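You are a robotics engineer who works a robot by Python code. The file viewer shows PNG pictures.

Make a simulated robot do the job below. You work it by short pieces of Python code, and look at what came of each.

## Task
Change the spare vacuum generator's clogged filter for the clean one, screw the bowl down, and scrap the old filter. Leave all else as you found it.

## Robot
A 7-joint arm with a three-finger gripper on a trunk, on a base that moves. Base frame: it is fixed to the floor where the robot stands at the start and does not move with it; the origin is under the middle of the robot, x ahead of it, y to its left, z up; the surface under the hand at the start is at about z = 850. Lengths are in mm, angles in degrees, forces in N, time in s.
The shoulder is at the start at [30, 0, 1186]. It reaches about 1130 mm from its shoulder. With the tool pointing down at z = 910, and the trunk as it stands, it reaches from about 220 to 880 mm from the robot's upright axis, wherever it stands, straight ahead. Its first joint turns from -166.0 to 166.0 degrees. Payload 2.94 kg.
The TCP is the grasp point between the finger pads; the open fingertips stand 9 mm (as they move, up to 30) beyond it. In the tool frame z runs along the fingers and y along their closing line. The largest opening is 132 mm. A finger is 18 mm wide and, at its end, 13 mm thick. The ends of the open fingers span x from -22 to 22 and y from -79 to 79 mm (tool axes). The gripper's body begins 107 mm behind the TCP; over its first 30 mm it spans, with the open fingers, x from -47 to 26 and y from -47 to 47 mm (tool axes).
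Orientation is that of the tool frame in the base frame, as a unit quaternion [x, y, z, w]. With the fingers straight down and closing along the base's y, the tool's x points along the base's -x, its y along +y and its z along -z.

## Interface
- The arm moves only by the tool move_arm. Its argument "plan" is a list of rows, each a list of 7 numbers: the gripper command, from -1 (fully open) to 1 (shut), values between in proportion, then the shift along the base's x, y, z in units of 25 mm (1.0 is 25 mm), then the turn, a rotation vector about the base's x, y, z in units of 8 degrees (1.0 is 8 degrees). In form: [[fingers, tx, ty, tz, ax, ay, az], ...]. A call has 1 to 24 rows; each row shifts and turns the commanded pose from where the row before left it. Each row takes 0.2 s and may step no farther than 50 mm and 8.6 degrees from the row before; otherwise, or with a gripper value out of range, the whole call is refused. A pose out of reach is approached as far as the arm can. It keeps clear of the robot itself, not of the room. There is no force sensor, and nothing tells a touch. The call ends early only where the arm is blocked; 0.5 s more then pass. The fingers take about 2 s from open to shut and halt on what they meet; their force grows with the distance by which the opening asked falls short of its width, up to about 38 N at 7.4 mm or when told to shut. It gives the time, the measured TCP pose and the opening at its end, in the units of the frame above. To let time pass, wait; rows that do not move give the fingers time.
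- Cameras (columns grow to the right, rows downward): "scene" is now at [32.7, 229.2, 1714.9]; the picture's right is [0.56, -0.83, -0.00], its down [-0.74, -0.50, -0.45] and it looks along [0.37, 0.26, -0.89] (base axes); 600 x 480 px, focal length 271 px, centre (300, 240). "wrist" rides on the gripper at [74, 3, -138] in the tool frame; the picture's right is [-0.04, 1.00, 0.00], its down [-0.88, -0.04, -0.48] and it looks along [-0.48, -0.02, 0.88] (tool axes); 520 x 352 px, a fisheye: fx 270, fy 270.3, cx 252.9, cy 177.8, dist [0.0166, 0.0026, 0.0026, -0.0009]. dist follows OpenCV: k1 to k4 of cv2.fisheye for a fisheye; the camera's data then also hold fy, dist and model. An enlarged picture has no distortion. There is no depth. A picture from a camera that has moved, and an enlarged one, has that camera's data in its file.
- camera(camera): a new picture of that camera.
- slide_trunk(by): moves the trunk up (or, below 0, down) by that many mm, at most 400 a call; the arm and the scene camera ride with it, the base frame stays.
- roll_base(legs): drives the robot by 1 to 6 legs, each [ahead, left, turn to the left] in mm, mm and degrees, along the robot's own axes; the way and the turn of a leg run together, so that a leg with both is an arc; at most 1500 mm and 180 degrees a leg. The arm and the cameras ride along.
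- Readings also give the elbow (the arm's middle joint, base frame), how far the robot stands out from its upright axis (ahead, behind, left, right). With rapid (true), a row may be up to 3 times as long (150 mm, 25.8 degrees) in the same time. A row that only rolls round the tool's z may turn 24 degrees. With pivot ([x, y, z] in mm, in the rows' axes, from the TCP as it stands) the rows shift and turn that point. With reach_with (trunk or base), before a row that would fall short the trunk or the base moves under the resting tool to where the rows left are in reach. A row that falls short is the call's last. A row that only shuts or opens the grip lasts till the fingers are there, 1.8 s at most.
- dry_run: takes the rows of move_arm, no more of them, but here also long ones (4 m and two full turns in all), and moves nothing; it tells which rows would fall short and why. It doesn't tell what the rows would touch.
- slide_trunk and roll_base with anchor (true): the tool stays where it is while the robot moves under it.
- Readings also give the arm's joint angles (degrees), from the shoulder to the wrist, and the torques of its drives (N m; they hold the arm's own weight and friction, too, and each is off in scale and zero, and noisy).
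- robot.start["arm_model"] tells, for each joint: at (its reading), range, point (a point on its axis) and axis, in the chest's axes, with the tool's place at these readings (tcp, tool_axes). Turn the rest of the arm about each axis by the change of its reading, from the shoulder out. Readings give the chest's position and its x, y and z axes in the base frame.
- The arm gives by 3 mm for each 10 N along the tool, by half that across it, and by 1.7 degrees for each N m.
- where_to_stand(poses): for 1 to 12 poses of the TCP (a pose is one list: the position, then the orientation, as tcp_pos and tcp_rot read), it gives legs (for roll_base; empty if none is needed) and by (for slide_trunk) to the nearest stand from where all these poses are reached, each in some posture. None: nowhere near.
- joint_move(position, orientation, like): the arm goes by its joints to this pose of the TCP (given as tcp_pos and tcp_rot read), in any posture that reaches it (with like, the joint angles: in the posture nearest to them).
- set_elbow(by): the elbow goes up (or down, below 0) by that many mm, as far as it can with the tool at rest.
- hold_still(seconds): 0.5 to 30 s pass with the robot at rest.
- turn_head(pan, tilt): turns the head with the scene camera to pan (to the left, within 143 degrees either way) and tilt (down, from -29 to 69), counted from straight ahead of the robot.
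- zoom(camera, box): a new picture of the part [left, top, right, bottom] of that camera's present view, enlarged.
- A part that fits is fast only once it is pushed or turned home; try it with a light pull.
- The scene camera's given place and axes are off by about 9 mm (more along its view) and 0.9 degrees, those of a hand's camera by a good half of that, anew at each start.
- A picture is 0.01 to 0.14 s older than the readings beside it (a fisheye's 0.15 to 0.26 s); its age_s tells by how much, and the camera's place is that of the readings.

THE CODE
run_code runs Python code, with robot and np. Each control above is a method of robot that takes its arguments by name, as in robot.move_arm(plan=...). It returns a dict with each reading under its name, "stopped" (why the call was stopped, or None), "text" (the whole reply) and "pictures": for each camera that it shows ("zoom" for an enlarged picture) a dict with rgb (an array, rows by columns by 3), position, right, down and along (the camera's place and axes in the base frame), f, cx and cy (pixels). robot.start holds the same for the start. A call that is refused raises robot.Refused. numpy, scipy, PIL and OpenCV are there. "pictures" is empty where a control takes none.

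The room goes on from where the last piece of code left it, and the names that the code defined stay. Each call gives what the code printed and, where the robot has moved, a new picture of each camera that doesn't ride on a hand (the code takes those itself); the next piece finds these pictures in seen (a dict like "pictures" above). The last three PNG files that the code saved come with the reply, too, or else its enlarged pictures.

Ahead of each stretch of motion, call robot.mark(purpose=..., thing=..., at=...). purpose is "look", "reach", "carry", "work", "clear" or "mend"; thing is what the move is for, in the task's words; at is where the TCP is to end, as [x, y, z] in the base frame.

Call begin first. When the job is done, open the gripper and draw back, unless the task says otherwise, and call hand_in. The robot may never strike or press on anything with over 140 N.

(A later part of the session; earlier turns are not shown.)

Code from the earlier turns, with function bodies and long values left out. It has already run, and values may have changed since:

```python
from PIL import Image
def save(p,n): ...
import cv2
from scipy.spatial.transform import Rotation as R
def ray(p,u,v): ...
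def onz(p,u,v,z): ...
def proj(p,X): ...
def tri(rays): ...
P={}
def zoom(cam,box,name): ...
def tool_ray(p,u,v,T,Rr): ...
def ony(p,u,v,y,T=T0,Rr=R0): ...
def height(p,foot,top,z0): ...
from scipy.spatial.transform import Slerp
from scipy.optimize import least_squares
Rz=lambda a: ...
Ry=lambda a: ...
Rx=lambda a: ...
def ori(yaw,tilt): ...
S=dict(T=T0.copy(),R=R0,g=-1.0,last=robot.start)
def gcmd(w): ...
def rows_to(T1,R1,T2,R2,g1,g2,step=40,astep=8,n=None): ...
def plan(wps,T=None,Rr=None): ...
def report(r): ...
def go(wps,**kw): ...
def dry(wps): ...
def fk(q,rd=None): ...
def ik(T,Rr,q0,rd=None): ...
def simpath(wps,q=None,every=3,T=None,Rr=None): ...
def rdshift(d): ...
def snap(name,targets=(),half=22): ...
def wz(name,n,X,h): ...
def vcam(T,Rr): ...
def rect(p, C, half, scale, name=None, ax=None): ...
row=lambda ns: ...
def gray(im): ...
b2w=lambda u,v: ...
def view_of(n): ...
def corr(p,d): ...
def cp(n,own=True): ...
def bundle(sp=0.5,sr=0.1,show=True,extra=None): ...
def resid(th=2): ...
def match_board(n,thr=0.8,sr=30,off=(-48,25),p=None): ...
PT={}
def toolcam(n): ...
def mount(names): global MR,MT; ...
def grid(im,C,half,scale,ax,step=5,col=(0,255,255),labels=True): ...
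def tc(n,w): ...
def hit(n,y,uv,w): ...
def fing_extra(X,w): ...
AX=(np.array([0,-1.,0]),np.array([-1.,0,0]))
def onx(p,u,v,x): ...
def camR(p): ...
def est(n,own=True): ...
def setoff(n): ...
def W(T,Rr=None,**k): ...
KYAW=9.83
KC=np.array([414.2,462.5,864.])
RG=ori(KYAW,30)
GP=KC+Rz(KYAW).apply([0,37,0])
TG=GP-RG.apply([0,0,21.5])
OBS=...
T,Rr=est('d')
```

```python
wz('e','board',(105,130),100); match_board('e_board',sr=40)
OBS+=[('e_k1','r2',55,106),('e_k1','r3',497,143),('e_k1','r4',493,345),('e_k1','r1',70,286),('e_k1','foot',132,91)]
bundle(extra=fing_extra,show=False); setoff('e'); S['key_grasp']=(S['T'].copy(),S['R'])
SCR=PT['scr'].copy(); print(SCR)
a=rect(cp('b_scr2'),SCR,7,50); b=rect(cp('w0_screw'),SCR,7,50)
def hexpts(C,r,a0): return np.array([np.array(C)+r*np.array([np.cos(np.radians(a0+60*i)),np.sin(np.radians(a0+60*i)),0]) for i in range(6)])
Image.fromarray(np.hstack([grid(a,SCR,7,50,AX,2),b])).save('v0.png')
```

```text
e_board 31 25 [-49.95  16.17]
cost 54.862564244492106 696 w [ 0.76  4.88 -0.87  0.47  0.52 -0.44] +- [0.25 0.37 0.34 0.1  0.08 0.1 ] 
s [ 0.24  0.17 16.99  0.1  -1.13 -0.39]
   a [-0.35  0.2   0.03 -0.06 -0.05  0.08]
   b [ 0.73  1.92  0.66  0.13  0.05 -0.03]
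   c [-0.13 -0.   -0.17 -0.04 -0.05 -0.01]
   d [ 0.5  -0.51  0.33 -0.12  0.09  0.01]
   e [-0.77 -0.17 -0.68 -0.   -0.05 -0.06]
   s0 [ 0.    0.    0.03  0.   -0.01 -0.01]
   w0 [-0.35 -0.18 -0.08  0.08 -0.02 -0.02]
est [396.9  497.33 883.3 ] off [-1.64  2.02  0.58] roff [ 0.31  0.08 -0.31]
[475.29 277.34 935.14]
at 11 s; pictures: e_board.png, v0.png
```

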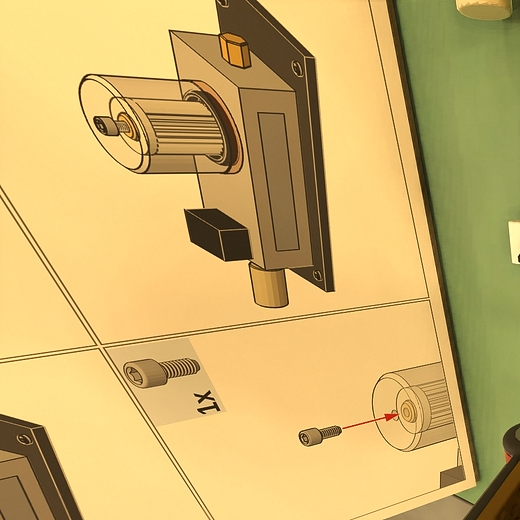

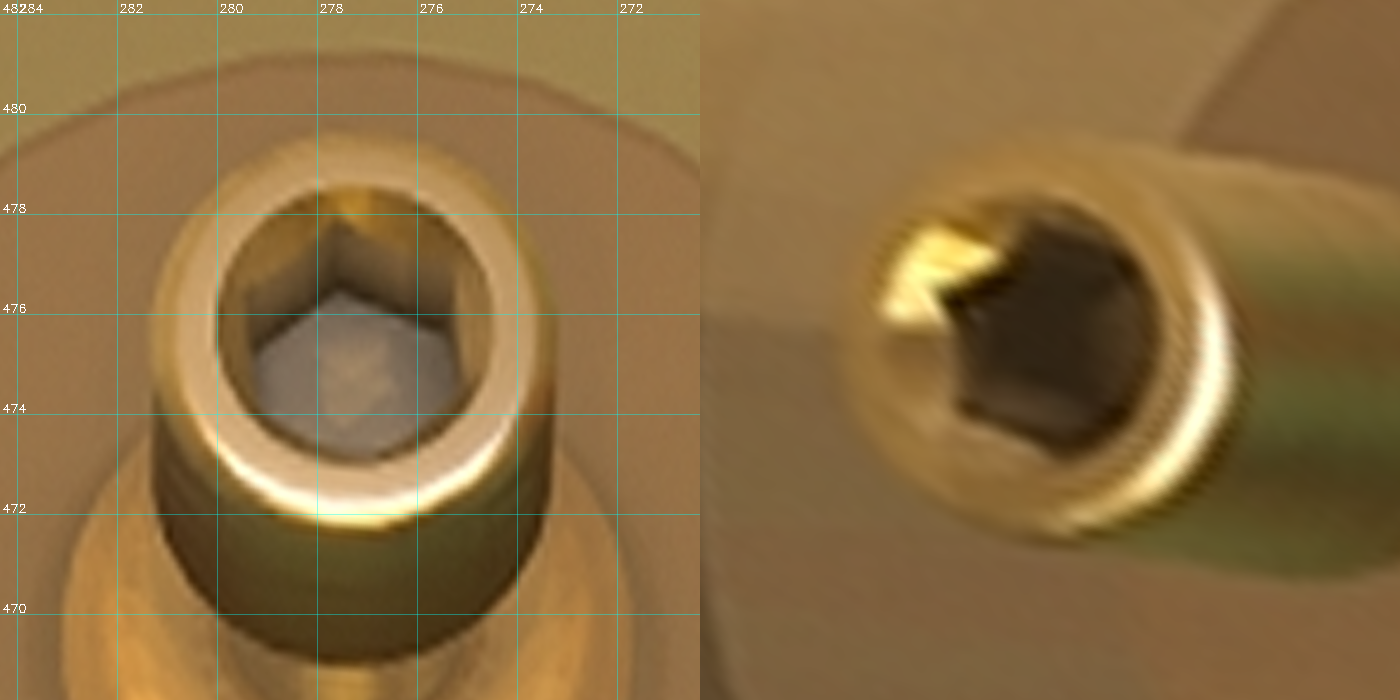

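```python
T,Rr=est('e'); k=cp('e_k1')
kp=dict(tip=onz(k,96,267,866),mid=onz(k,277,280,866),l1=onz(k,393,404,866),l2=onz(cp('e_key'),234,300,866))
for n,v in kp.items(): print(n,v,Rr.inv().apply(v-[0,0,2]-T))
KT=np.array([36.6,-29.3,38.3])   # key tip in the tool frame (first guess)
def RW(h,t=60): return ori(h+180,-t)
def keypose(h,X,t=60): Rr=RW(h,t); return np.array(X)-Rr.apply(KT),Rr
Th,Rh=keypose(-83,SCR+[0,0,22]); print(Th)
T1=S['T']+[0,0,25]
Rm=Slerp([0,1],R.concatenate([RG,Rh]))(0.45)
wp=[dict(T=T1,n=2),dict(T=[415,440,975],R=Rm),W(Th,Rh)]
q=simpath(wp,every=2)
for h in range(-83,40,15):
    T,Rr=keypose(h,SCR); q,e=ik(T,Rr,q); print(h,q.round(),round(e,1))
dry(wp+[W(*keypose(h,SCR)) for h in range(-83,30,15)])
```

```text
tip [447.13 468.59 866.  ] [ 36.77 -29.02  39.07]
mid [425.71 464.66 866.  ] [ 37.05 -10.17  28.17]
l1 [411.93 472.95 866.  ] [26.56  0.39 22.07]
l2 [408.43 494.77 866.  ] [ 4.47  0.2  22.18]
[ 436.71  291.26 1001.67]
0 [399. 495. 895.] [-63.  15.  49.  85. -65.  26.  21.] 0.0 wrist [ 266.  473. 1127.]
2 [401. 487. 917.] [-62.  17.  41.  89. -51.  27.   1.] 0.0 wrist [ 285.  477. 1159.]
4 [406. 472. 937.] [-59.  21.  31.  90. -32.  35. -31.] 0.0 wrist [ 322.  489. 1191.]
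6 [410. 456. 956.] [-57.  25.  26.  87. -22.  47. -53.] 0.0 wrist [ 355.  508. 1213.]
8 [415. 440. 975.] [-56.  29.  22.  83. -19.  59. -69.] 0.0 wrist [ 383.  530. 1225.]
10 [420. 406. 981.] [-55.  32.  21.  81. -21.  69. -81.] 0.0 wrist [ 402.  534. 1216.]
12 [425. 373. 987.] [-54.  35.  20.  80. -24.  77. -91.] 0.0 wrist [ 414.  536. 1199.]
14 [431. 339. 992.] [ -54.   37.   19.   80.  -28.   83. -101.] 0.0 wrist [ 418.  535. 1176.]
16 [436. 306. 998.] [ -54.   39.   20.   82.  -34.   88. -111.] 0.0 wrist [ 414.  527. 1148.]
17 [ 438.  289. 1001.] [ -54.   39.   20.   83.  -37.   89. -115.] 0.0 wrist [ 409.  520. 1134.]
-83 [ -54.   41.   21.   82.  -36.   88. -114.] 0.0
-68 [ -57.   35.   24.   91.  -46.   80. -115.] 0.0
-53 [ -59.   28.   28.  100.  -58.   71. -114.] 0.0
-38 [ -60.   22.   32.  108.  -72.   64. -110.] 0.0
-23 [ -59.   15.   37.  115.  -90.   59. -105.] 0.0
-8 [ -55.    9.   42.  121. -113.   56.  -99.] 0.0
7 [ -46.    4.   46.  125. -140.   56.  -93.] 0.0
22 [ -33.  -41.   91.  104. -164.   35.  -98.] 0.1
37 [ -34.  -48.   95.  100. -164.   26. -106.] 57.6
every row is in reach
at 11 s; pictures: scene
```

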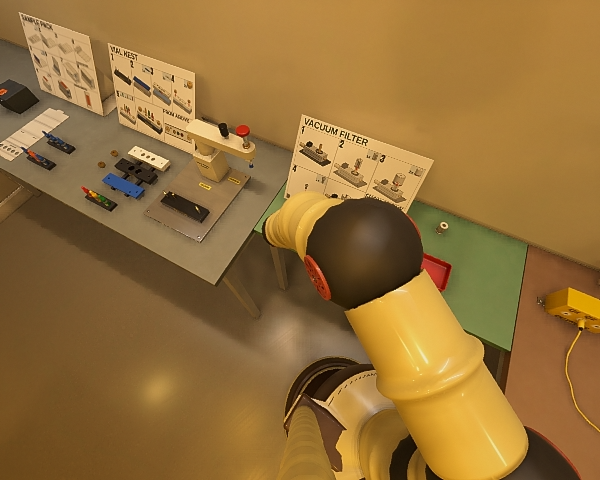

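```python
KT=np.array([36.8,-29.2,39.0])
Th,Rh=keypose(-83,SCR+[0,0,22])
robot.mark(purpose='carry',thing='hex key',at=[float(x) for x in Th])
go([dict(T=T1,n=2),dict(T=[415,440,980],R=Rm),W(Th,Rh)])
snap('f',[('tip',SCR+[0,0,14],30),('gen',SCR+[0,0,-25],85)])
save(P['f'],'v0.png');save(P['f_tip'],'v1.png');save(P['f_gen'],'v2.png')
```

```text
t 15.0 stopped None tcp [ 438.7  289.7 1000.6] err [ 0.63 -0.17 -0.76] rerr [ 0.04 -0.06  0.05] grip 0.0
   q [-54.0, 39.8, 17.8, 85.1, -36.7, 89.1, -114.3] tau [0.66, -32.7, -20.6, -7.32, -0.8, 1.88, 0.09]
at 16 s; pictures: scene, v0.png, v1.png, v2.png
```

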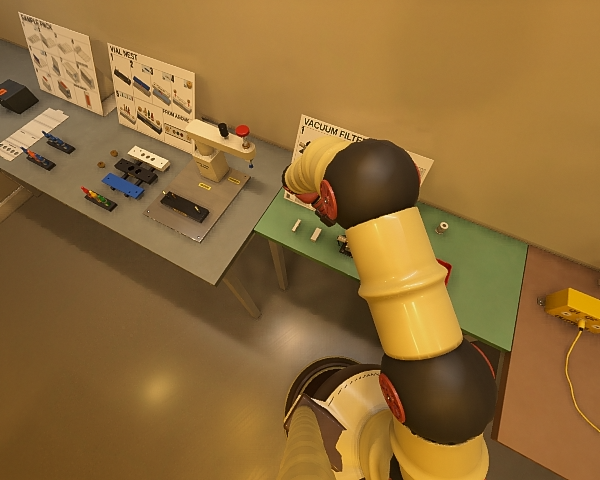

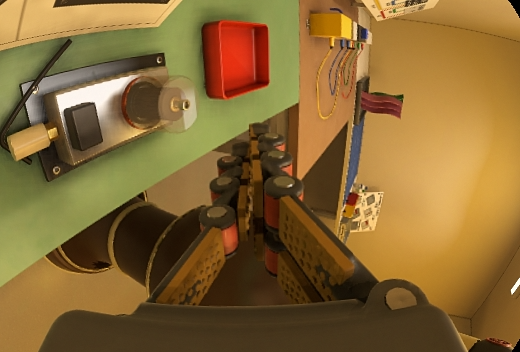

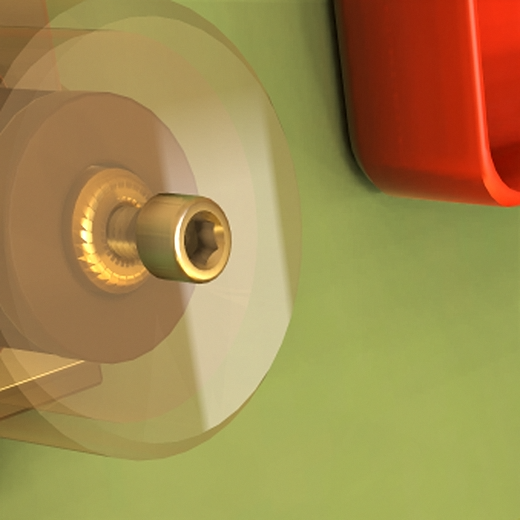

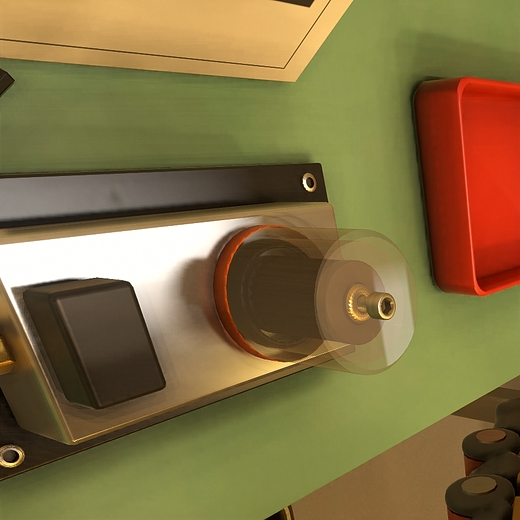

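```python
wz('f','key',(70,100),70); wz('f','key2',(30,130),30); wz('f','fing',(255,175),62); wz('f','board',(100,40),40)
save(P['f_key'],'v0.png');save(P['f_key2'],'v1.png');save(P['f_fing'],'v2.png')
print(S['last']['text'])
```

```text
t: 15.0
tcp_pos: [438.7, 289.7, 1000.6]
tcp_rot: [0.863, 0.055, 0.033, 0.501]
grip_width: 0.0
joint angles: [-54.0, 39.8, 17.8, 85.1, -36.7, 89.1, -114.3]
joint torques: [0.66, -32.7, -20.6, -7.32, -0.8, 1.88, 0.09]
elbow: [239.3, 286.0, 1441.9]
joints allow a turn about the tool's z of: [290.0, -50.0]
trunk travel left (down, up): [-250.0, 290.0]
robot x, y, heading: [0.3, -2.9, 0.0]
stands out: [516.0, 270.0, 577.0, 270.0]
chest position: [3.8, 6.1, 1184.4]
chest axes: [[1.0, 0.0, -0.0037], [0.0, 1.0, -0.0051], [0.0037, 0.0051, 1.0]]
head pan, tilt: [34.3, 63.0]
at 16 s; pictures: v0.png, v1.png, v2.png
```

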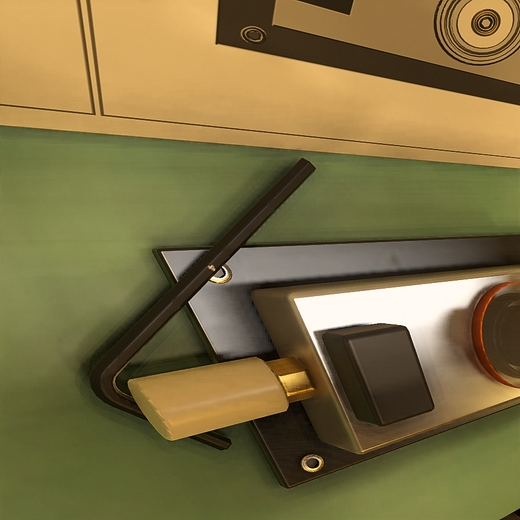

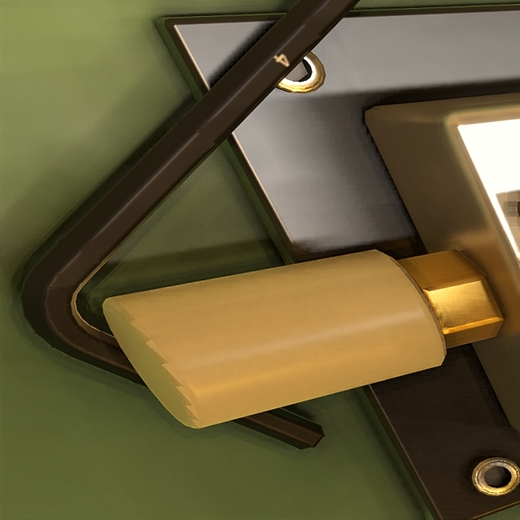

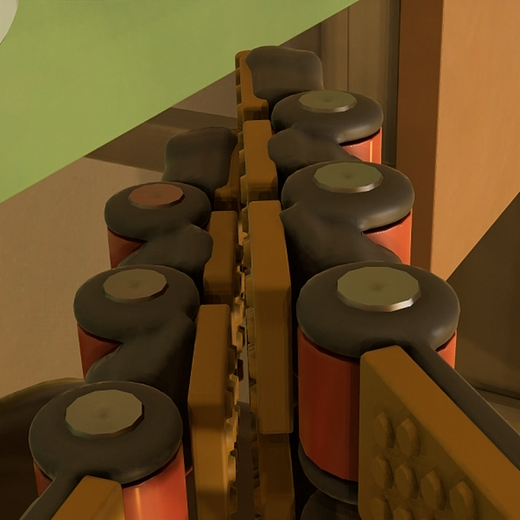

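```python
match_board('f_key',sr=40); match_board('f_board',sr=40)
OBS+=[('f_gen','c',309,182),('f_key','a',312,463),('f_tip','scr',204,240),('f_gen','bc',297,82),('w0_gen','bc',37,426),('a_gen','bc',35,213),('b_scr','bc',180,133),('f_key2','b',300,70)]
bundle(extra=fing_extra,show=True); setoff('f')
for n,uv in [('e_key',(353,232)),('f_fing',(322,101)),('d_key',(397,272))]: print(n,onx(toolcam(n),*uv,22))
for n,uv in [('e_key',(123,338)),('f_fing',(156,194)),('d_key',(66,378))]: print(n,onx(toolcam(n),*uv,9))
C=[480,360,853.]
Image.fromarray(grid(rect(cp('f_key'),C,75,7),C,75,7,AX,10)).save('v1.png')
s=zoom('scene',[315,215,365,255],'sf_gen'); save(s,'v2.png')
```

```text
f_key few 1
f_board few 0
cost 84.6655311776752 718 w [ 0.92  4.96 -1.77  0.6   0.43 -0.46] +- [0.24 0.37 0.37 0.08 0.07 0.08] 
s [-1.4  -1.16 18.28 -0.01 -0.95 -0.34]
   a [-0.3   0.21 -0.28 -0.1  -0.04  0.1 ]
   b [ 0.87  1.86  0.5   0.14  0.07 -0.01]
   c [-0.2  -0.33 -0.38  0.04 -0.03  0.02]
   d [ 0.47 -0.98  0.09 -0.06  0.07  0.03]
   e [-0.86 -0.68 -1.05  0.05 -0.06 -0.04]
   f [-2.49  0.23 -0.85  0.02 -0.27 -0.17]
   s0 [-0.01 -0.    0.03 -0.   -0.01 -0.01]
   w0 [-0.2  -0.13 -0.15 -0.01  0.01 -0.02]
a [431.52 351.55 855.94] [0.39 0.45 0.67]
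b [496.47 359.96 856.94] [0.46 0.47 0.76]
bc [548.43 231.45 853.74] [0.46 0.46 0.7 ]
c [514.01 231.   855.39] [0.43 0.44 0.68]
d [448.44 222.61 855.61] [0.43 0.43 0.73]
filt [693.6  111.24 890.72] [2.15 0.61 2.4 ]
foot [456.14 453.7  850.23] [1.29 0.62 1.85]
four [406.35 506.59 866.76] [0.71 0.77 1.37]
kt1 [447.21 466.05 867.06] [1.33 0.72 1.93]
kt2 [446.45 468.27 867.69] [1.31 0.74 1.92]
r1 [453.91 471.34 862.57] [0.52 0.54 0.79]
r2 [456.98 454.1  861.12] [0.52 0.52 0.79]
r3 [406.67 447.41 862.99] [0.94 0.6  1.98]
r4 [405.3  465.3  861.23] [0.94 0.74 2.  ]
r5 [444.04 544.19 862.82] [0.55 0.71 0.88]
r6 [445.21 534.8  862.98] [0.55 0.7  0.88]
scr [474.63 276.31 936.4 ] [0.36 0.42 0.57]
est [ 441.03  290.75 1000.61] off [ 2.96  0.88 -0.75] roff [ 0.37  0.12 -0.17]
e_key [22.   14.28 -1.36]
f_fing [22.   11.16 -2.19]
d_key [22.   20.94  0.48]
e_key [  9.  -14.6  -1.3]
f_fing [  9.   -12.05  -1.66]
d_key [  9.   -21.28   1.02]
at 16 s; pictures: v1.png, sf_gen.png, v2.png
```

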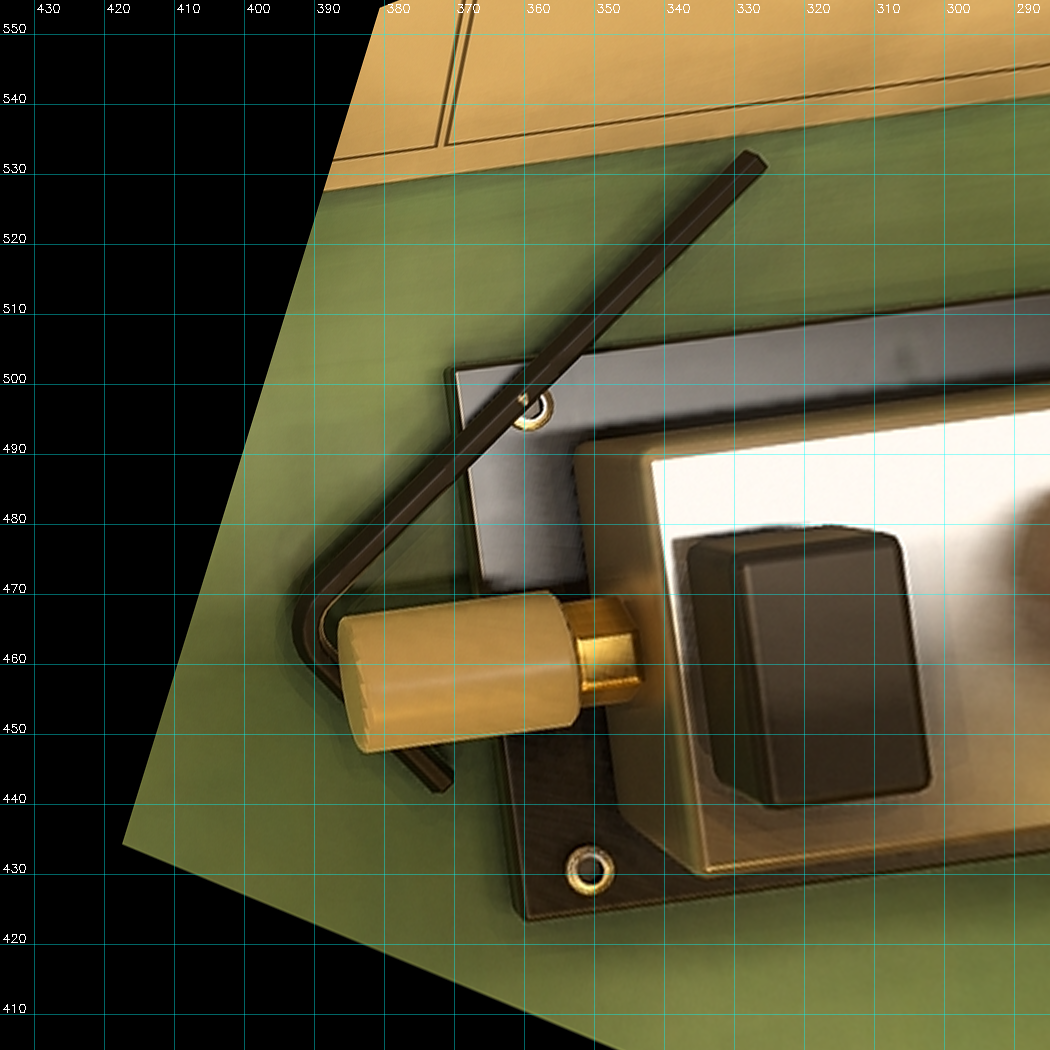

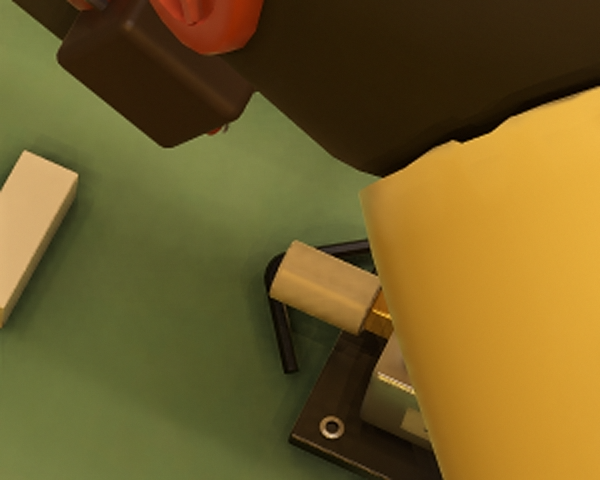

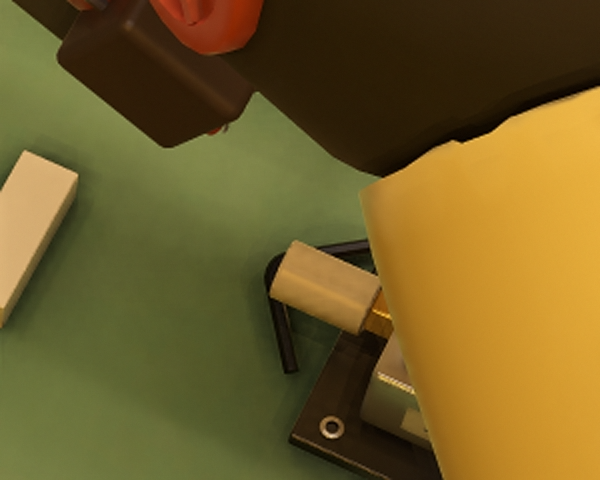

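```python
for n,A,B in [('c_fing',[(453,87),(494,158)],[(34,189)]),('d_key',[(397,272),(433,352),(480,468)],[(66,378),(32,474)]),('e_key',[(353,232),(380,315),(419,436)],[(123,338),(96,437)]),('f_fing',[(327,100),(349,177),(378,287)],[(156,194),(135,284),(105,412)])]:
    print(n,[onx(toolcam(n),*uv,22)[1:] for uv in A],[onx(toolcam(n),*uv,9)[1:] for uv in B])
ax=(np.array([0,1.,0]),np.array([0,0,-1.]))
out=[]
for n in ('e_key','f_fing'):
    a=grid(rect(toolcam(n),[21.5,0,0],40,9,ax=ax),[21.5,0,0],40,9,ax,5); b=grid(rect(toolcam(n),[8.5,0,0],40,9,ax=ax),[8.5,0,0],40,9,ax,5)
    out.append(np.hstack([b[:,:360],a[:,360:]]))
Image.fromarray((255*(np.hstack(out)/255.)**0.7).astype(np.uint8)).save('v0.png')
```

```text
c_fing [array([29.32,  1.87]), array([ 29.73, -24.1 ])] [array([-29.71,   1.47])]
d_key [array([20.94,  0.48]), array([ 21.61, -25.51]), array([ 21.85, -51.47])] [array([-21.28,   1.02]), array([-21.72, -25.32])]
e_key [array([14.28, -1.36]), array([ 14.97, -27.36]), array([ 15.62, -53.37])] [array([-14.6,  -1.3]), array([-15.18, -27.54])]
f_fing [array([11.85, -1.85]), array([ 12.61, -28.37]), array([ 13.12, -54.24])] [array([-12.05,  -1.66]), array([-12.6 , -28.05]), array([-13.15, -54.19])]
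at 16 s; pictures: v0.png
```

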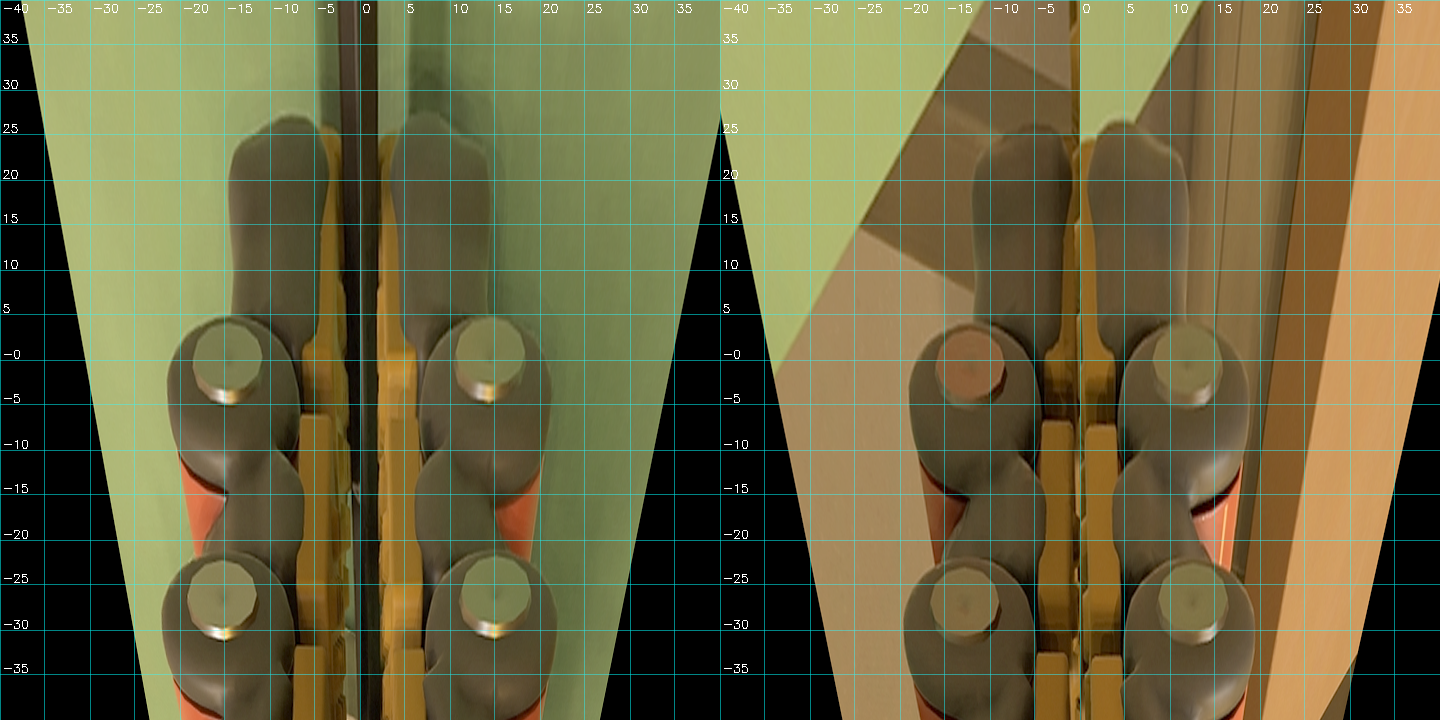

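```python
def T3(*l): 
    X,r=tri([ray(cp(n),u,v) for n,u,v in l]); return X,np.round(max(r),2)
ab=(PT['b']+PT['c']-PT['a']-PT['d'])/2; cd=(PT['a']+PT['b']-PT['c']-PT['d'])/2
GY=np.degrees(np.arctan2(-cd[0],cd[1])); GO=(PT['a']+PT['b']+PT['c']+PT['d'])/4; GO[2]=0; print(GY,np.degrees(np.arctan2(ab[1],ab[0])),GO)
g_=lambda X:Rz(-GY).apply(np.array(X)-GO); w_=lambda X:GO+Rz(GY).apply(X)
for n,l in dict(body1=[('b_gen',257,441),('f_key',291,292)],body2=[('b_gen',391,431),('f_key',365,452)],body3=[('b_gen',197,99),('f_gen',329,203)],
   sol1=[('b_gen',263,438),('f_key',343,339)],sol2=[('b_gen',341,432),('f_key',384,426)],sol3=[('b_gen',259,382),('f_key',409,326)],
   pl1=[('b_gen',269,463),('f_key',160,250)],pl2=[('b_gen',457,452),('f_key',289,485)],pl3=[('b_gen',194,33),('f_gen',321,164)]).items():
    X,r=T3(*l); print(n,X,r,g_(X))
print('scr',g_(PT['scr']),'bc',g_(PT['bc']))
Bp=np.array([v for k,v in PT.items() if k[0]=='B']); Bm=Bp.mean(0); NBD=np.linalg.svd(Bp-Bm)[2][2]; NBD*=-np.sign(NBD[0]); print(Bm,NBD,(PT['bc']-Bm)@NBD)
for uv,z in [((257,358),867),((128,382),867),((173,440),867),((288,408),867)]: print('sil',g_(onz(cp('f_key'),*uv,z)))
for uv,z in [((320,458),867),((366,453),867)]: print('sil',g_(onz(cp('b_gen'),*uv,z)))
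for uv,z in [((270,70),867),((330,60),867),((282,157),867),((338,150),867)]: print('sil',g_(onz(cp('b_fing'),*uv,z)))
```

```text
7.612894667101666 7.334692492489177 [472.61 291.28   0.  ]
body1 [491.57 353.14 883.98] 0.23 [ 26.99  58.8  883.98]
body2 [439.2  345.72 884.72] 0.44 [-25.9   58.39 884.72]
body3 [505.73 245.45 881.81] 0.54 [ 26.76 -49.81 881.81]
sol1 [479.87 348.35 899.51] 1.12 [ 14.76  55.6  899.51]
sol2 [451.23 343.85 899.61] 0.29 [-14.22  54.94 899.61]
sol3 [481.83 328.94 898.11] 0.07 [ 14.13  36.11 898.11]
pl1 [501.93 370.36 854.55] 0.14 [ 39.54  74.5  854.55]
pl2 [423.71 359.8  852.78] 0.83 [-39.39  74.4  852.78]
pl3 [521.35 222.84 853.79] 0.11 [ 39.25 -74.3  853.79]
scr [  0.02 -15.1  936.4 ] bc [ 67.23 -69.34 853.74]
[569.45 439.52 937.93] [-0.86 -0.11  0.5 ] -0.42127845889944376
sil [  8.25  68.8  867.  ]
sil [  8.24  96.98 867.  ]
sil [ -9.49  95.68 867.  ]
sil [ -8.91  67.4  867.  ]
sil [ 10.13  70.81 867.  ]
sil [ -9.04  69.97 867.  ]
sil [ 10.84  72.01 867.  ]
sil [ -8.64  70.12 867.  ]
sil [ 11.23  99.38 867.  ]
sil [ -7.55  97.49 867.  ]
at 16 s; pictures: none, as the robot has not moved
```

```python
fk_=cp('f_key')
kend_ray=ray(fk_,308,164)
def closest(o,d,A,L):
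    b=(o-A)@d; c=(o-A)@(o-A)-L*L; D=np.sqrt(max(b*b-c,0)); return o+d*(-b-D),o+d*(-b+D)
ktip=onz(cp('f_key2'),316,437,850.2); 
a1=onz(cp('f_key2'),120,357,850.2)
print('tip',ktip,'short dir',(a1-ktip)/np.linalg.norm(a1-ktip))
kc=ktip+33.7*(a1-ktip)/np.linalg.norm(a1-ktip); print('corner',kc)
for z in (858,862,866,870): e=onz(fk_,308,164,z); print(e,np.linalg.norm(e-kc),(e-kc)@(ktip-kc)/33.7)
for z in (858,860,862): e=onz(cp('f_key2'),282,60,z); print('four',e,np.linalg.norm(e-kc),g_(e))
print(g_(kc),g_(ktip))
```

```text
tip [442.45 370.46 850.2 ] short dir [0.7  0.71 0.  ]
corner [466.12 394.45 850.2 ]
[531.11 329.32 858.  ] 92.33543561538372 0.7170912036165277
[530.45 330.99 862.  ] 91.12631972761187 -0.019283878691650314
[529.8  332.67 866.  ] 90.114739911616 -0.7556589609998621
[529.15 334.35 870.  ] 89.30740885839421 -1.4920340433080401
four [497.81 361.54 858.  ] 46.35010986438278 [ 34.29  66.3  858.  ]
four [497.8  362.08 860.  ] 46.33660329570322 [ 34.35  66.84 860.  ]
four [497.78 362.62 862.  ] 46.4156729856449 [ 34.4   67.38 862.  ]
[  7.24 103.12 850.2 ] [-19.4   82.48 850.2 ]
at 16 s; pictures: none, as the robot has not moved
```

```python
S['off']=np.array([0.5,1.,0]); S['roff']=R.identity()
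wp=[dict(T=[455,325,1005],R=ori(30,-35),g=gcmd(16)),dict(T=[480,350,990],R=ori(-55,-8)),W([505,358,945],ori(-135,0))]
q=simpath(wp,every=4); dry(wp)
robot.mark(purpose='mend',thing='hex key',at=[510,350,885])
go(wp)
snap('g',[('key',[492,368,856],75),('k1',[462,388,852],34)])
save(P['g'],'v0.png');save(P['g_key'],'v1.png');save(P['g_k1'],'v2.png')
```

```text
0 [ 440.  294. 1002.] [ -52.   41.   17.   82.  -32.   90. -112.] 0.0 wrist [ 437.  520. 1145.]
4 [ 447.  309. 1003.] [ -43.   43.   14.   76.  -14.   92. -100.] 0.0 wrist [ 534.  483. 1188.]
8 [ 455.  325. 1005.] [-35.  39.  14.  78.   3.  84. -86.] 0.0 wrist [ 588.  402. 1224.]
12 [ 463.  333. 1000.] [-32.  33.  16.  83.  10.  73. -63.] 0.0 wrist [ 582.  356. 1239.]
16 [472. 342. 995.] [-32.  27.  18.  90.  14.  59. -40.] 0.0 wrist [ 549.  326. 1251.]
20 [480. 350. 990.] [-34.  21.  20.  97.  12.  43. -10.] 0.0 wrist [ 501.  319. 1255.]
24 [489. 353. 974.] [-35.  23.  20.  97.   9.  39.  22.] 0.0 wrist [ 498.  329. 1240.]
28 [498. 355. 957.] [-36.  25.  20.  95.   4.  39.  56.] 0.0 wrist [ 499.  344. 1225.]
31 [504. 357. 945.] [-36.  27.  20.  93.   0.  39.  81.] 0.0 wrist [ 504.  357. 1213.]
every row is in reach
t 23.1 stopped None tcp [503.  355.9 946.5] err [-1.5 -1.1  1.5] rerr [ 0.04  0.11 -0.28] grip 16.2
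   q [-37.0, 25.5, 21.8, 92.8, 0.1, 39.6, 82.2] tau [-0.46, -29.46, -21.4, -8.35, 0.15, -0.12, 0.05]
at 23 s; pictures: scene, v0.png, v1.png, v2.png
```

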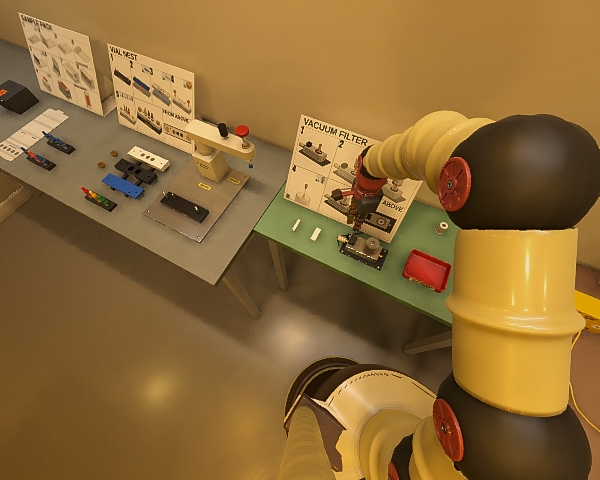

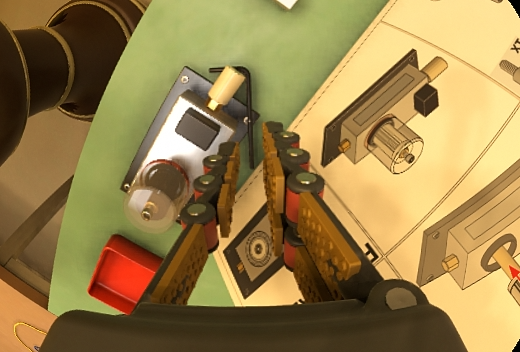

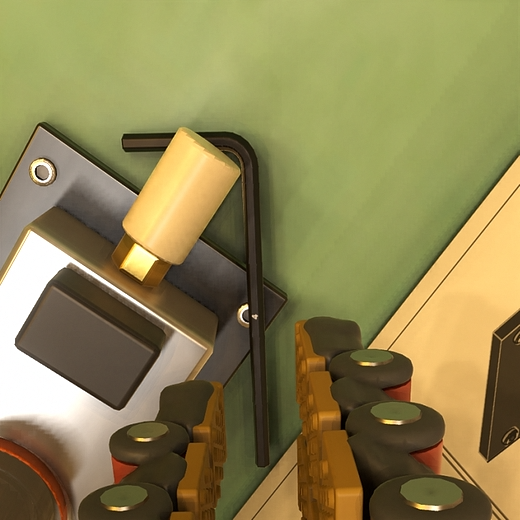

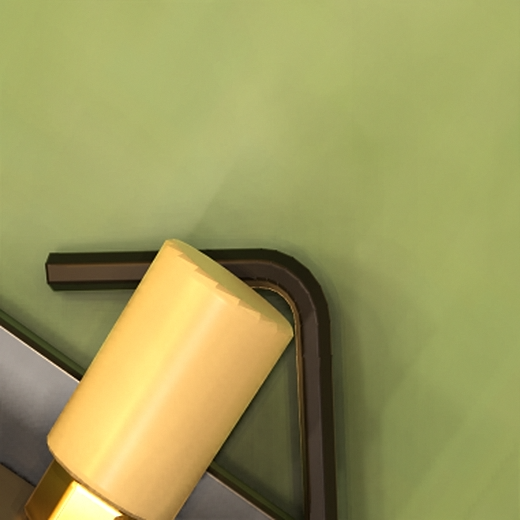

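```python
wz('g','k2',(248,148),26); wz('g','board',(385,125),85); wz('g','scr',(147,214),30)
match_board('g_board',sr=40)
wz('g','gen',(170,140),80)
save(P['g_k2'],'v0.png');save(P['g_gen'],'v1.png');save(P['g_scr'],'v2.png')
```

```text
g_board 15 13 [-52.42  38.64]
at 23 s; pictures: v0.png, v1.png, v2.png
```

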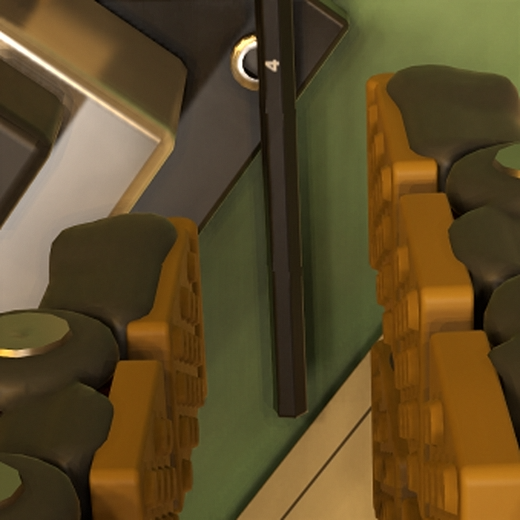

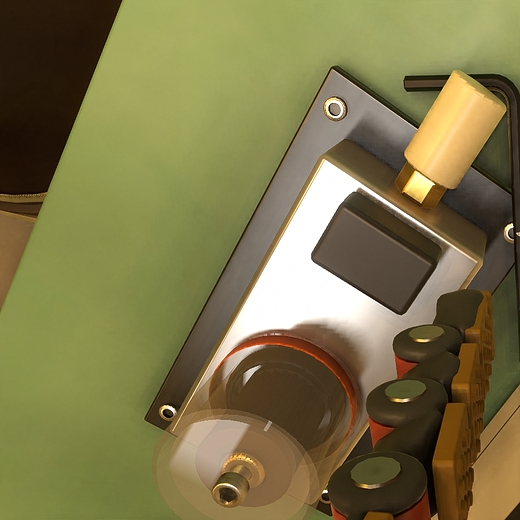

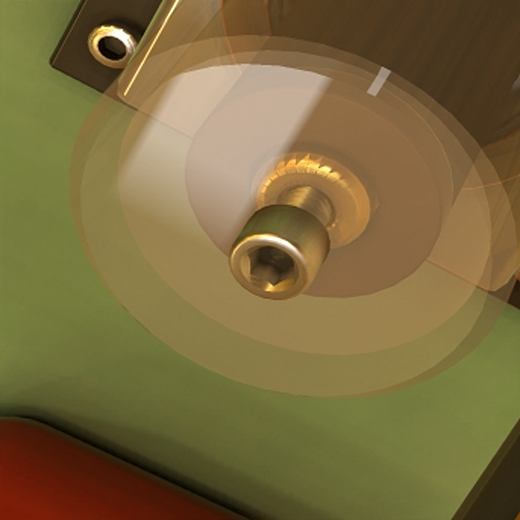

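```python
OBS+=[('g_scr','scr',268.5,267.5),('g_scr','d',112,46),('g_key','a',42,172),('g_k2','b',255,61),('g_k2','pl1',349,25),('f_key2','pl1',168,19),('b_gen','pl1',269,463),
 ('g_k2','four2',272,65),('f_key2','four2',282,60),('g_k2','kend',291,413),('f_key','kend',308,164),('g_k1','ktip',49,271),('f_key2','ktip',316,437),
 ('sf_gen','ktip',291,372),('sf_gen','a',332,427)]
bundle(extra=fing_extra); setoff('g')
print(T3(('g_k2',291,413),('f_key',308,164)))
```

```text
cost 157.17380505490493 786 w [ 1.03  4.72 -1.78  0.6   0.39 -0.48] +- [0.22 0.33 0.36 0.07 0.06 0.07] 
s [-1.15 -1.18 18.07 -0.02 -0.97 -0.38]
   a [-0.49  0.24 -0.24 -0.12 -0.05  0.07]
   b [ 0.66  1.66  0.46  0.12  0.1  -0.04]
   c [-0.14 -0.39 -0.36  0.04 -0.02  0.  ]
   d [ 0.47 -1.04  0.09 -0.06  0.09  0.02]
   e [-0.84 -0.75 -1.03  0.05 -0.05 -0.05]
   f [-0.95  0.34 -0.74  0.05 -0.58 -0.11]
   g [-0.04 -0.92  0.21  0.08 -0.09  0.04]
   s0 [ 0.05  0.   -0.05  0.01 -0.   -0.  ]
   sf [-0.01 -0.01  0.03 -0.01 -0.01 -0.  ]
   w0 [-0.28  0.11 -0.2  -0.06  0.03 -0.02]
a [431.74 351.27 855.72] [0.34 0.37 0.61]
b [496.94 359.78 856.4 ] [0.39 0.38 0.69]
bc [548.9  231.22 853.67] [0.44 0.4  0.67]
c [514.44 230.74 855.26] [0.4  0.38 0.66]
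d [448.64 222.28 855.84] [0.38 0.38 0.64]
filt [693.92 111.05 890.99] [2.12 0.56 2.39]
foot [456.22 453.45 850.18] [1.28 0.56 1.84]
four [406.39 506.29 866.73] [0.68 0.72 1.36]
four2 [500.35 355.61 837.41] [ 1.56  4.33 14.97]
kend [536.43 320.83 838.79] [ 3.01  5.33 12.31]
kt1 [447.26 465.79 867.02] [1.32 0.67 1.92]
kt2 [446.51 468.02 867.64] [1.3  0.69 1.91]
ktip [442.61 370.46 849.46] [0.37 0.4  0.82]
pl1 [502.8  370.4  853.65] [0.4  0.39 0.77]
r1 [454.11 471.14 862.32] [0.49 0.46 0.75]
r2 [457.2  453.9  860.86] [0.48 0.43 0.75]
r3 [406.77 447.14 862.88] [0.93 0.55 1.97]
r4 [405.38 465.03 861.15] [0.92 0.69 1.99]
r5 [444.13 543.95 862.68] [0.51 0.64 0.84]
r6 [445.32 534.57 862.84] [0.52 0.62 0.84]
scr [474.86 275.92 936.57] [0.32 0.35 0.51]
est [503.49 358.28 946.01] off [-1.01  1.28  1.01] roff [ 0.1   0.11 -0.33]
(array([532.4 , 327.77, 855.18]), np.float64(0.16))
at 23 s; pictures: none, as the robot has not moved
```

```python
for o in OBS:
    if o[1] in PT and (o[0][0] in 'fg' and o[1][0]!='B'):
        print(o[0],o[1],proj(cp(o[0]),PT[o[1]])-o[2:4])
resid(3)
def crop(n,u,v,h=20,s=8):
    im=cv2.getRectSubPix(P[n]['rgb'],(2*h+1,2*h+1),(float(u),float(v))); im=cv2.resize(im,None,fx=s,fy=s,interpolation=cv2.INTER_CUBIC); c=im.shape[0]//2
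    im=(255*(im/255.)**0.75).astype(np.uint8); cv2.drawMarker(im,(c,c),(0,255,255),0,14,1); cv2.putText(im,n,(3,14),0,0.5,(255,255,255),1); return im
def sheet(l,name,w=5,**k):
    t=[crop(*x,**k) for x in l]; t+=[t[0]*0]*(-len(t)%w); Image.fromarray(np.vstack([np.hstack(t[i:i+w]) for i in range(0,len(t),w)])).save(name)
sheet([(o[0],o[2],o[3]) for o in OBS if o[0][0] in 'fg' and o[1][0]!='B'],'v0.png')
```

```text
f_gen c [0.98 0.02]
f_key a [ 1.25 -0.33]
f_tip scr [-0.65  0.3 ]
f_gen bc [-1.11  1.07]
f_key2 b [-1.95  2.09]
g_scr scr [-0.18 -0.82]
g_scr d [0.67 0.46]
g_key a [0.51 0.12]
g_k2 b [0.85 1.35]
g_k2 pl1 [1.66 0.3 ]
f_key2 pl1 [0.08 2.59]
g_k2 four2 [-15.92  -1.96]
f_key2 four2 [ -0.25 -11.36]
g_k2 kend [-11.88  -1.59]
f_key kend [-0.03 -4.26]
g_k1 ktip [1.64 0.25]
f_key2 ktip [-0.12  0.79]
g_k2 four2 [-15.92  -1.96]
f_key2 four2 [ -0.25 -11.36]
g_k2 kend [-11.88  -1.59]
f_key kend [-0.03 -4.26]
at 23 s; pictures: v0.png
```

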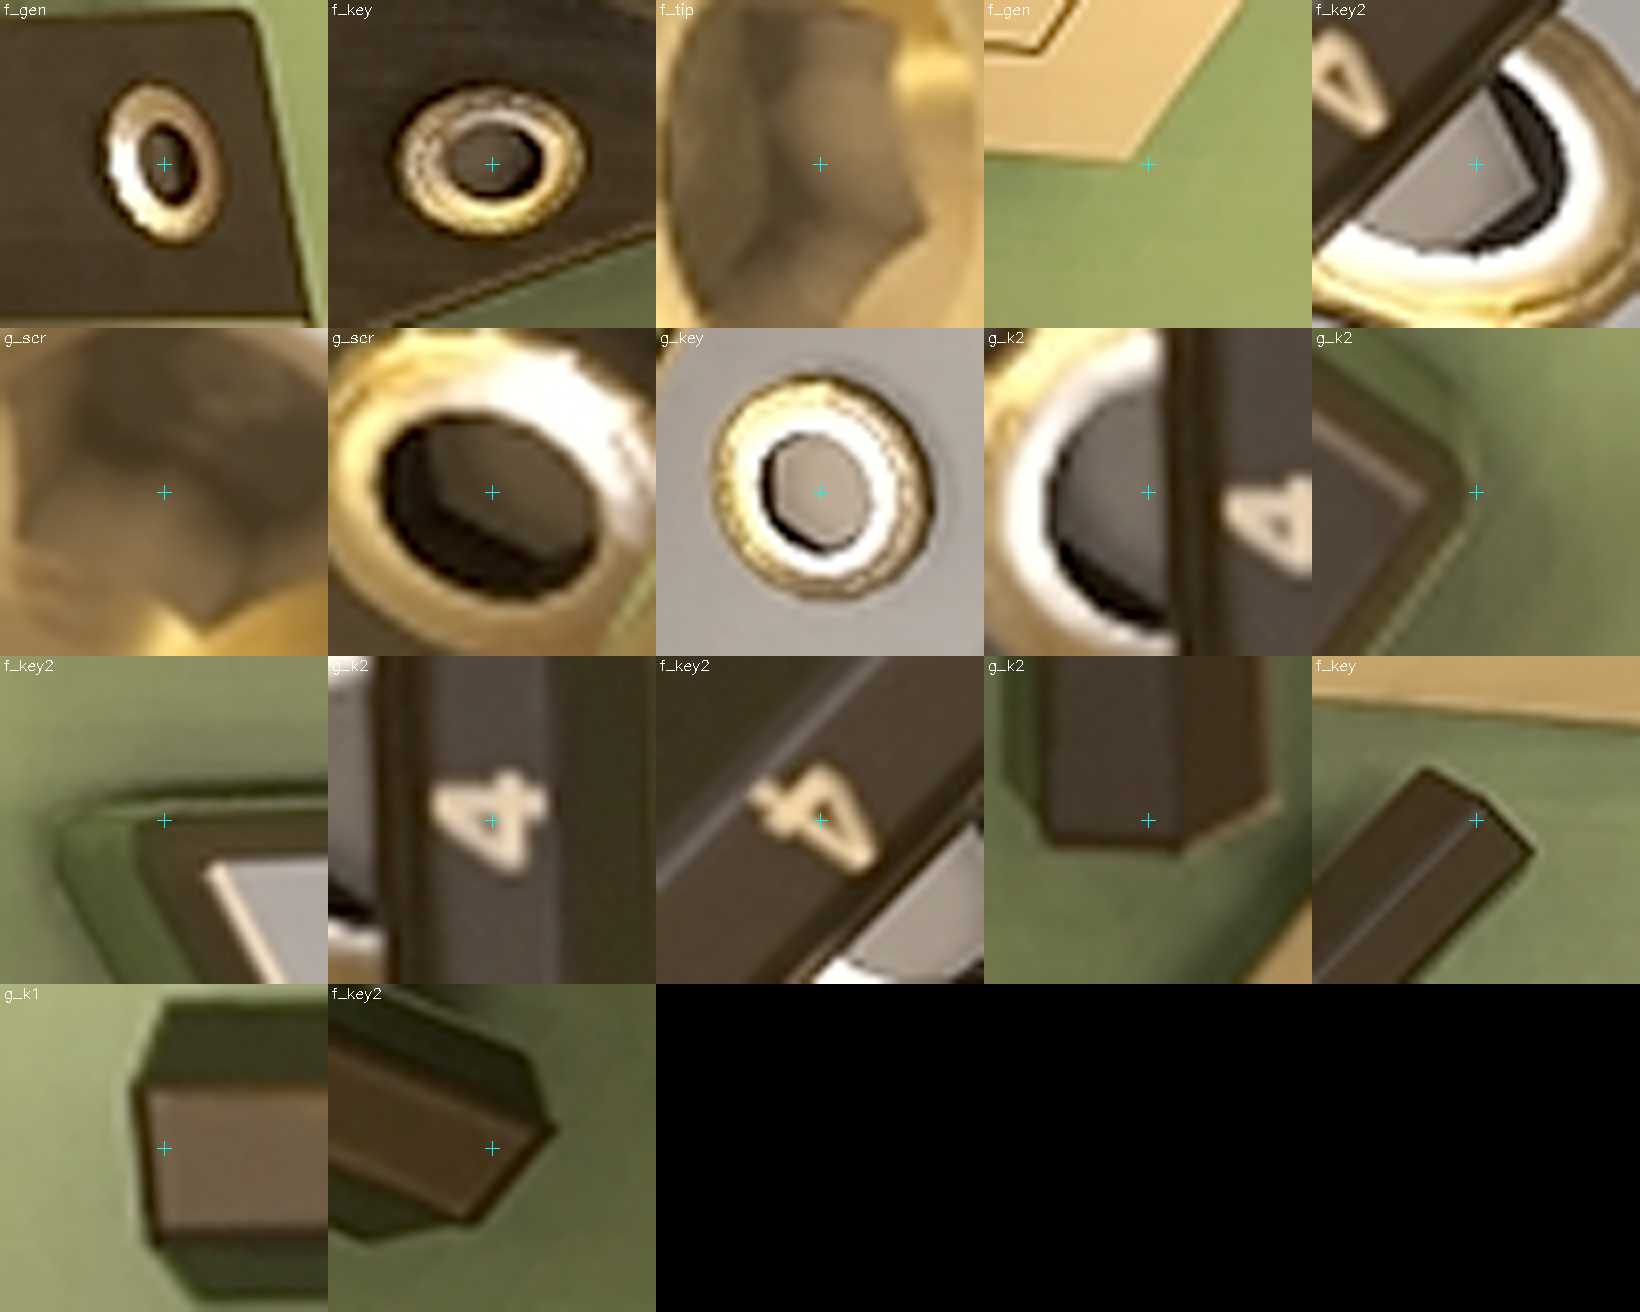

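```python
def setobs(n,k,u,v):
    global OBS
    OBS=[o for o in OBS if not(o[0]==n and o[1]==k)]+([(n,k,u,v)] if u is not None else [])
setobs('f_gen','bc',294.5,81.7); setobs('f_key2','b',297.5,70.5); setobs('g_k2','b',257,63)
OBS=[o for o in OBS if o[1]!='pl1']
setobs('g_k2','kend',295,416.7); setobs('f_key','kend',308.7,161.5)
PT['four2']=np.array([498,361,859.]); PT['kend']=np.array([531,329,859.])
_ls=least_squares
def least_squares(f,x0,**k):
    if 'loss' in k: k['x_scale']='jac'
    return _ls(f,x0,**k)
bundle(extra=fing_extra); setoff('g'); resid(2.5)
```

```text
cost 85.29546259056198 780 w [ 0.95  4.54 -1.81  0.55  0.4  -0.42] +- [0.22 0.32 0.36 0.06 0.06 0.07] 
s [-0.38 -0.4  18.22  0.05 -1.   -0.32]
   a [-0.41  0.24 -0.17 -0.09 -0.05  0.09]
   b [ 0.64  1.71  0.44  0.14  0.07 -0.03]
   c [-0.33 -0.37 -0.47  0.04 -0.06 -0.01]
   d [ 0.32 -0.99  0.   -0.06  0.05  0.  ]
   e [-1.05 -0.67 -1.17  0.05 -0.07 -0.06]
   f [-1.75  0.29 -1.05 -0.02 -0.32 -0.12]
   g [-0.22 -0.79  0.2   0.06 -0.04  0.05]
   s0 [ 0.02  0.    0.02 -0.   -0.01 -0.01]
   sf [-0.02 -0.    0.01  0.   -0.01  0.01]
   w0 [-0.29 -0.06 -0.18 -0.01  0.02 -0.02]
a [431.84 351.25 856.  ] [0.34 0.36 0.61]
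b [497.02 359.75 856.67] [0.38 0.38 0.69]
bc [548.82 231.26 853.48] [0.42 0.39 0.64]
c [514.19 230.71 855.64] [0.39 0.37 0.64]
d [448.64 222.34 855.86] [0.37 0.37 0.64]
filt [694.18 110.9  890.31] [2.12 0.55 2.38]
foot [456.57 453.48 850.14] [1.27 0.55 1.84]
four [406.65 506.32 866.89] [0.68 0.71 1.36]
four2 [498.36 361.29 858.57] [0.42 0.56 1.73]
kend [532.38 328.54 858.36] [0.57 0.78 1.76]
kt1 [447.59 465.81 867.04] [1.32 0.67 1.92]
kt2 [446.83 468.04 867.67] [1.3  0.68 1.9 ]
ktip [442.75 370.42 850.45] [0.36 0.39 0.78]
r1 [454.26 471.09 862.61] [0.49 0.46 0.76]
r2 [457.33 453.85 861.14] [0.48 0.43 0.75]
r3 [407.1  447.2  862.76] [0.93 0.55 1.97]
r4 [405.67 465.08 861.15] [0.92 0.69 1.99]
r5 [444.37 543.93 862.98] [0.51 0.63 0.84]
r6 [445.54 534.54 863.14] [0.52 0.62 0.85]
scr [474.81 275.88 936.65] [0.32 0.34 0.52]
est [503.55 358.14 946.1 ] off [-0.95  1.14  1.1 ] roff [ 0.12  0.07 -0.31]
s0_key r1 [-2.87 -0.64]
at 23 s; pictures: none, as the robot has not moved
```

```python
GO=(PT['a']+PT['b']+PT['c']+PT['d'])/4; GO[2]=0; GY=7.45; ZT=848.4
Bp=np.array([v for k,v in PT.items() if k[0]=='B']); Bm=Bp.mean(0); NBD=np.linalg.svd(Bp-Bm)[2][2]; NBD*=-np.sign(NBD[0])
def sdbox(X,lo_,hi_):
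    d=np.maximum(np.array(lo_)-X,X-np.array(hi_)); return np.linalg.norm(np.maximum(d,0),axis=1)+np.minimum(d.max(1),0)
def clear(X):
    G=g_(X)
    sil=np.maximum(np.hypot(G[:,0],G[:,2]-869)-9.5,np.maximum(59-G[:,1],G[:,1]-99))
    return dict(table=(X[:,2]-ZT).min(),plate=sdbox(G,[-40,-75,800],[40,75,ZT+6]).min(),body=sdbox(G,[-27.5,-52,800],[27.5,59.5,884.5]).min(),
      sol=sdbox(G,[-15,35,800],[15,56,900]).min(),sil=sil.min(),board=((X-Bm)@NBD).min())
def tipz(h): return 30-(62-np.sqrt(62**2-(h-18)**2))
def fingers(h):
    z0=tipz(h); pr=[(0,0),(3,0),(6,0),(9,-0.5),(13,-2.5),(13,-8),(13,-15),(0,-10),(0,-30)]+[(12.8+7.5*np.cos(a),zc+7.5*np.sin(a)) for zc in (-29,-55,-81) for a in np.radians([-60,-30,0,30,60,90])]
    return np.array([[x0+dx,sg*(h+y),z0+z] for x0,sg in ((13,1),(-13,1),(0,-1)) for dx in (-9,-4.5,0,4.5,9) for y,z in pr]+[[x,y,z] for x in (-47,26) for y in (-47,47) for z in (-107,-137)])
K4=PT['four2']-[0,0,2]; KE=PT['kend']-[0,0,2]; U=(KE-K4)/np.linalg.norm(KE-K4); U[2]=0; U/=np.linalg.norm(U); K4[2]=856.4; N=np.cross([0,0,1],U)
K4=K4+N*0.35
KY2=np.degrees(np.arctan2(-U[0],U[1])); print(U,N,KY2,K4,np.linalg.norm(KE-K4))
res=[]
for c in range(60,82,2):
  for lean in (0,5,10,15,20,25):
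    for pit in (-10,-5,0,5):
      for d in (2,3,4,5,6):
        Rr=ori(KY2,lean)*Ry(pit); G=K4+U*(c-46); T=G-Rr.apply([0,0,tipz(2)-d])
        cl=clear(T+Rr.apply(fingers(4.5))); cl2=clear(T+Rr.apply(fingers(2)))
        res.append((min(cl['body'],cl['board'],cl['sol'],cl['sil']),min(cl['plate'],cl['table'],cl2['plate'],cl2['table']),c,lean,pit,d))
res=np.array(res)
for d in (2,3,4,5,6):
    r=res[(res[:,5]==d)&(res[:,1]>-0.7)]; print(r[np.argsort(-r[:,0])[:5]])
```

```text
[ 0.72 -0.69  0.  ] [ 0.69  0.72 -0.  ] -133.9042371152477 [498.6  361.54 856.4 ] 47.22855913822668
[[-3.82 -0.2  60.    5.    5.    2.  ]
 [-4.31 -0.36 60.   10.    5.    2.  ]
 [-4.9  -0.07 62.    5.    5.    2.  ]
 [-5.38 -0.6  64.    0.    5.    2.  ]
 [-5.39 -0.36 62.   10.    5.    2.  ]]
[[ -7.44  -0.67  66.     5.     5.     3.  ]
 [ -8.52  -0.54  68.     5.     5.     3.  ]
 [ -8.95  -0.44  68.    10.     5.     3.  ]
 [ -9.6   -0.28  70.     5.     5.     3.  ]
 [-10.03  -0.44  70.    10.     5.     3.  ]]
[[-11.43  -0.45  72.    10.     5.     4.  ]
 [-12.51  -0.38  74.    10.     5.     4.  ]
 [-13.4    0.26  76.    15.     0.     4.  ]
 [-13.43  -0.46  78.    10.    -5.     4.  ]
 [-13.59  -0.27  76.    10.     5.     4.  ]]
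[[-14.38  -0.4   80.     5.    -5.     5.  ]
 [-14.47  -0.69  78.    10.     0.     5.  ]
 [-14.78  -0.43  78.    15.     0.     5.  ]
 [-15.13  -0.64  80.     5.     0.     5.  ]
 [-15.55  -0.69  80.    10.     0.     5.  ]]
[]
at 23 s; pictures: none, as the robot has not moved
```

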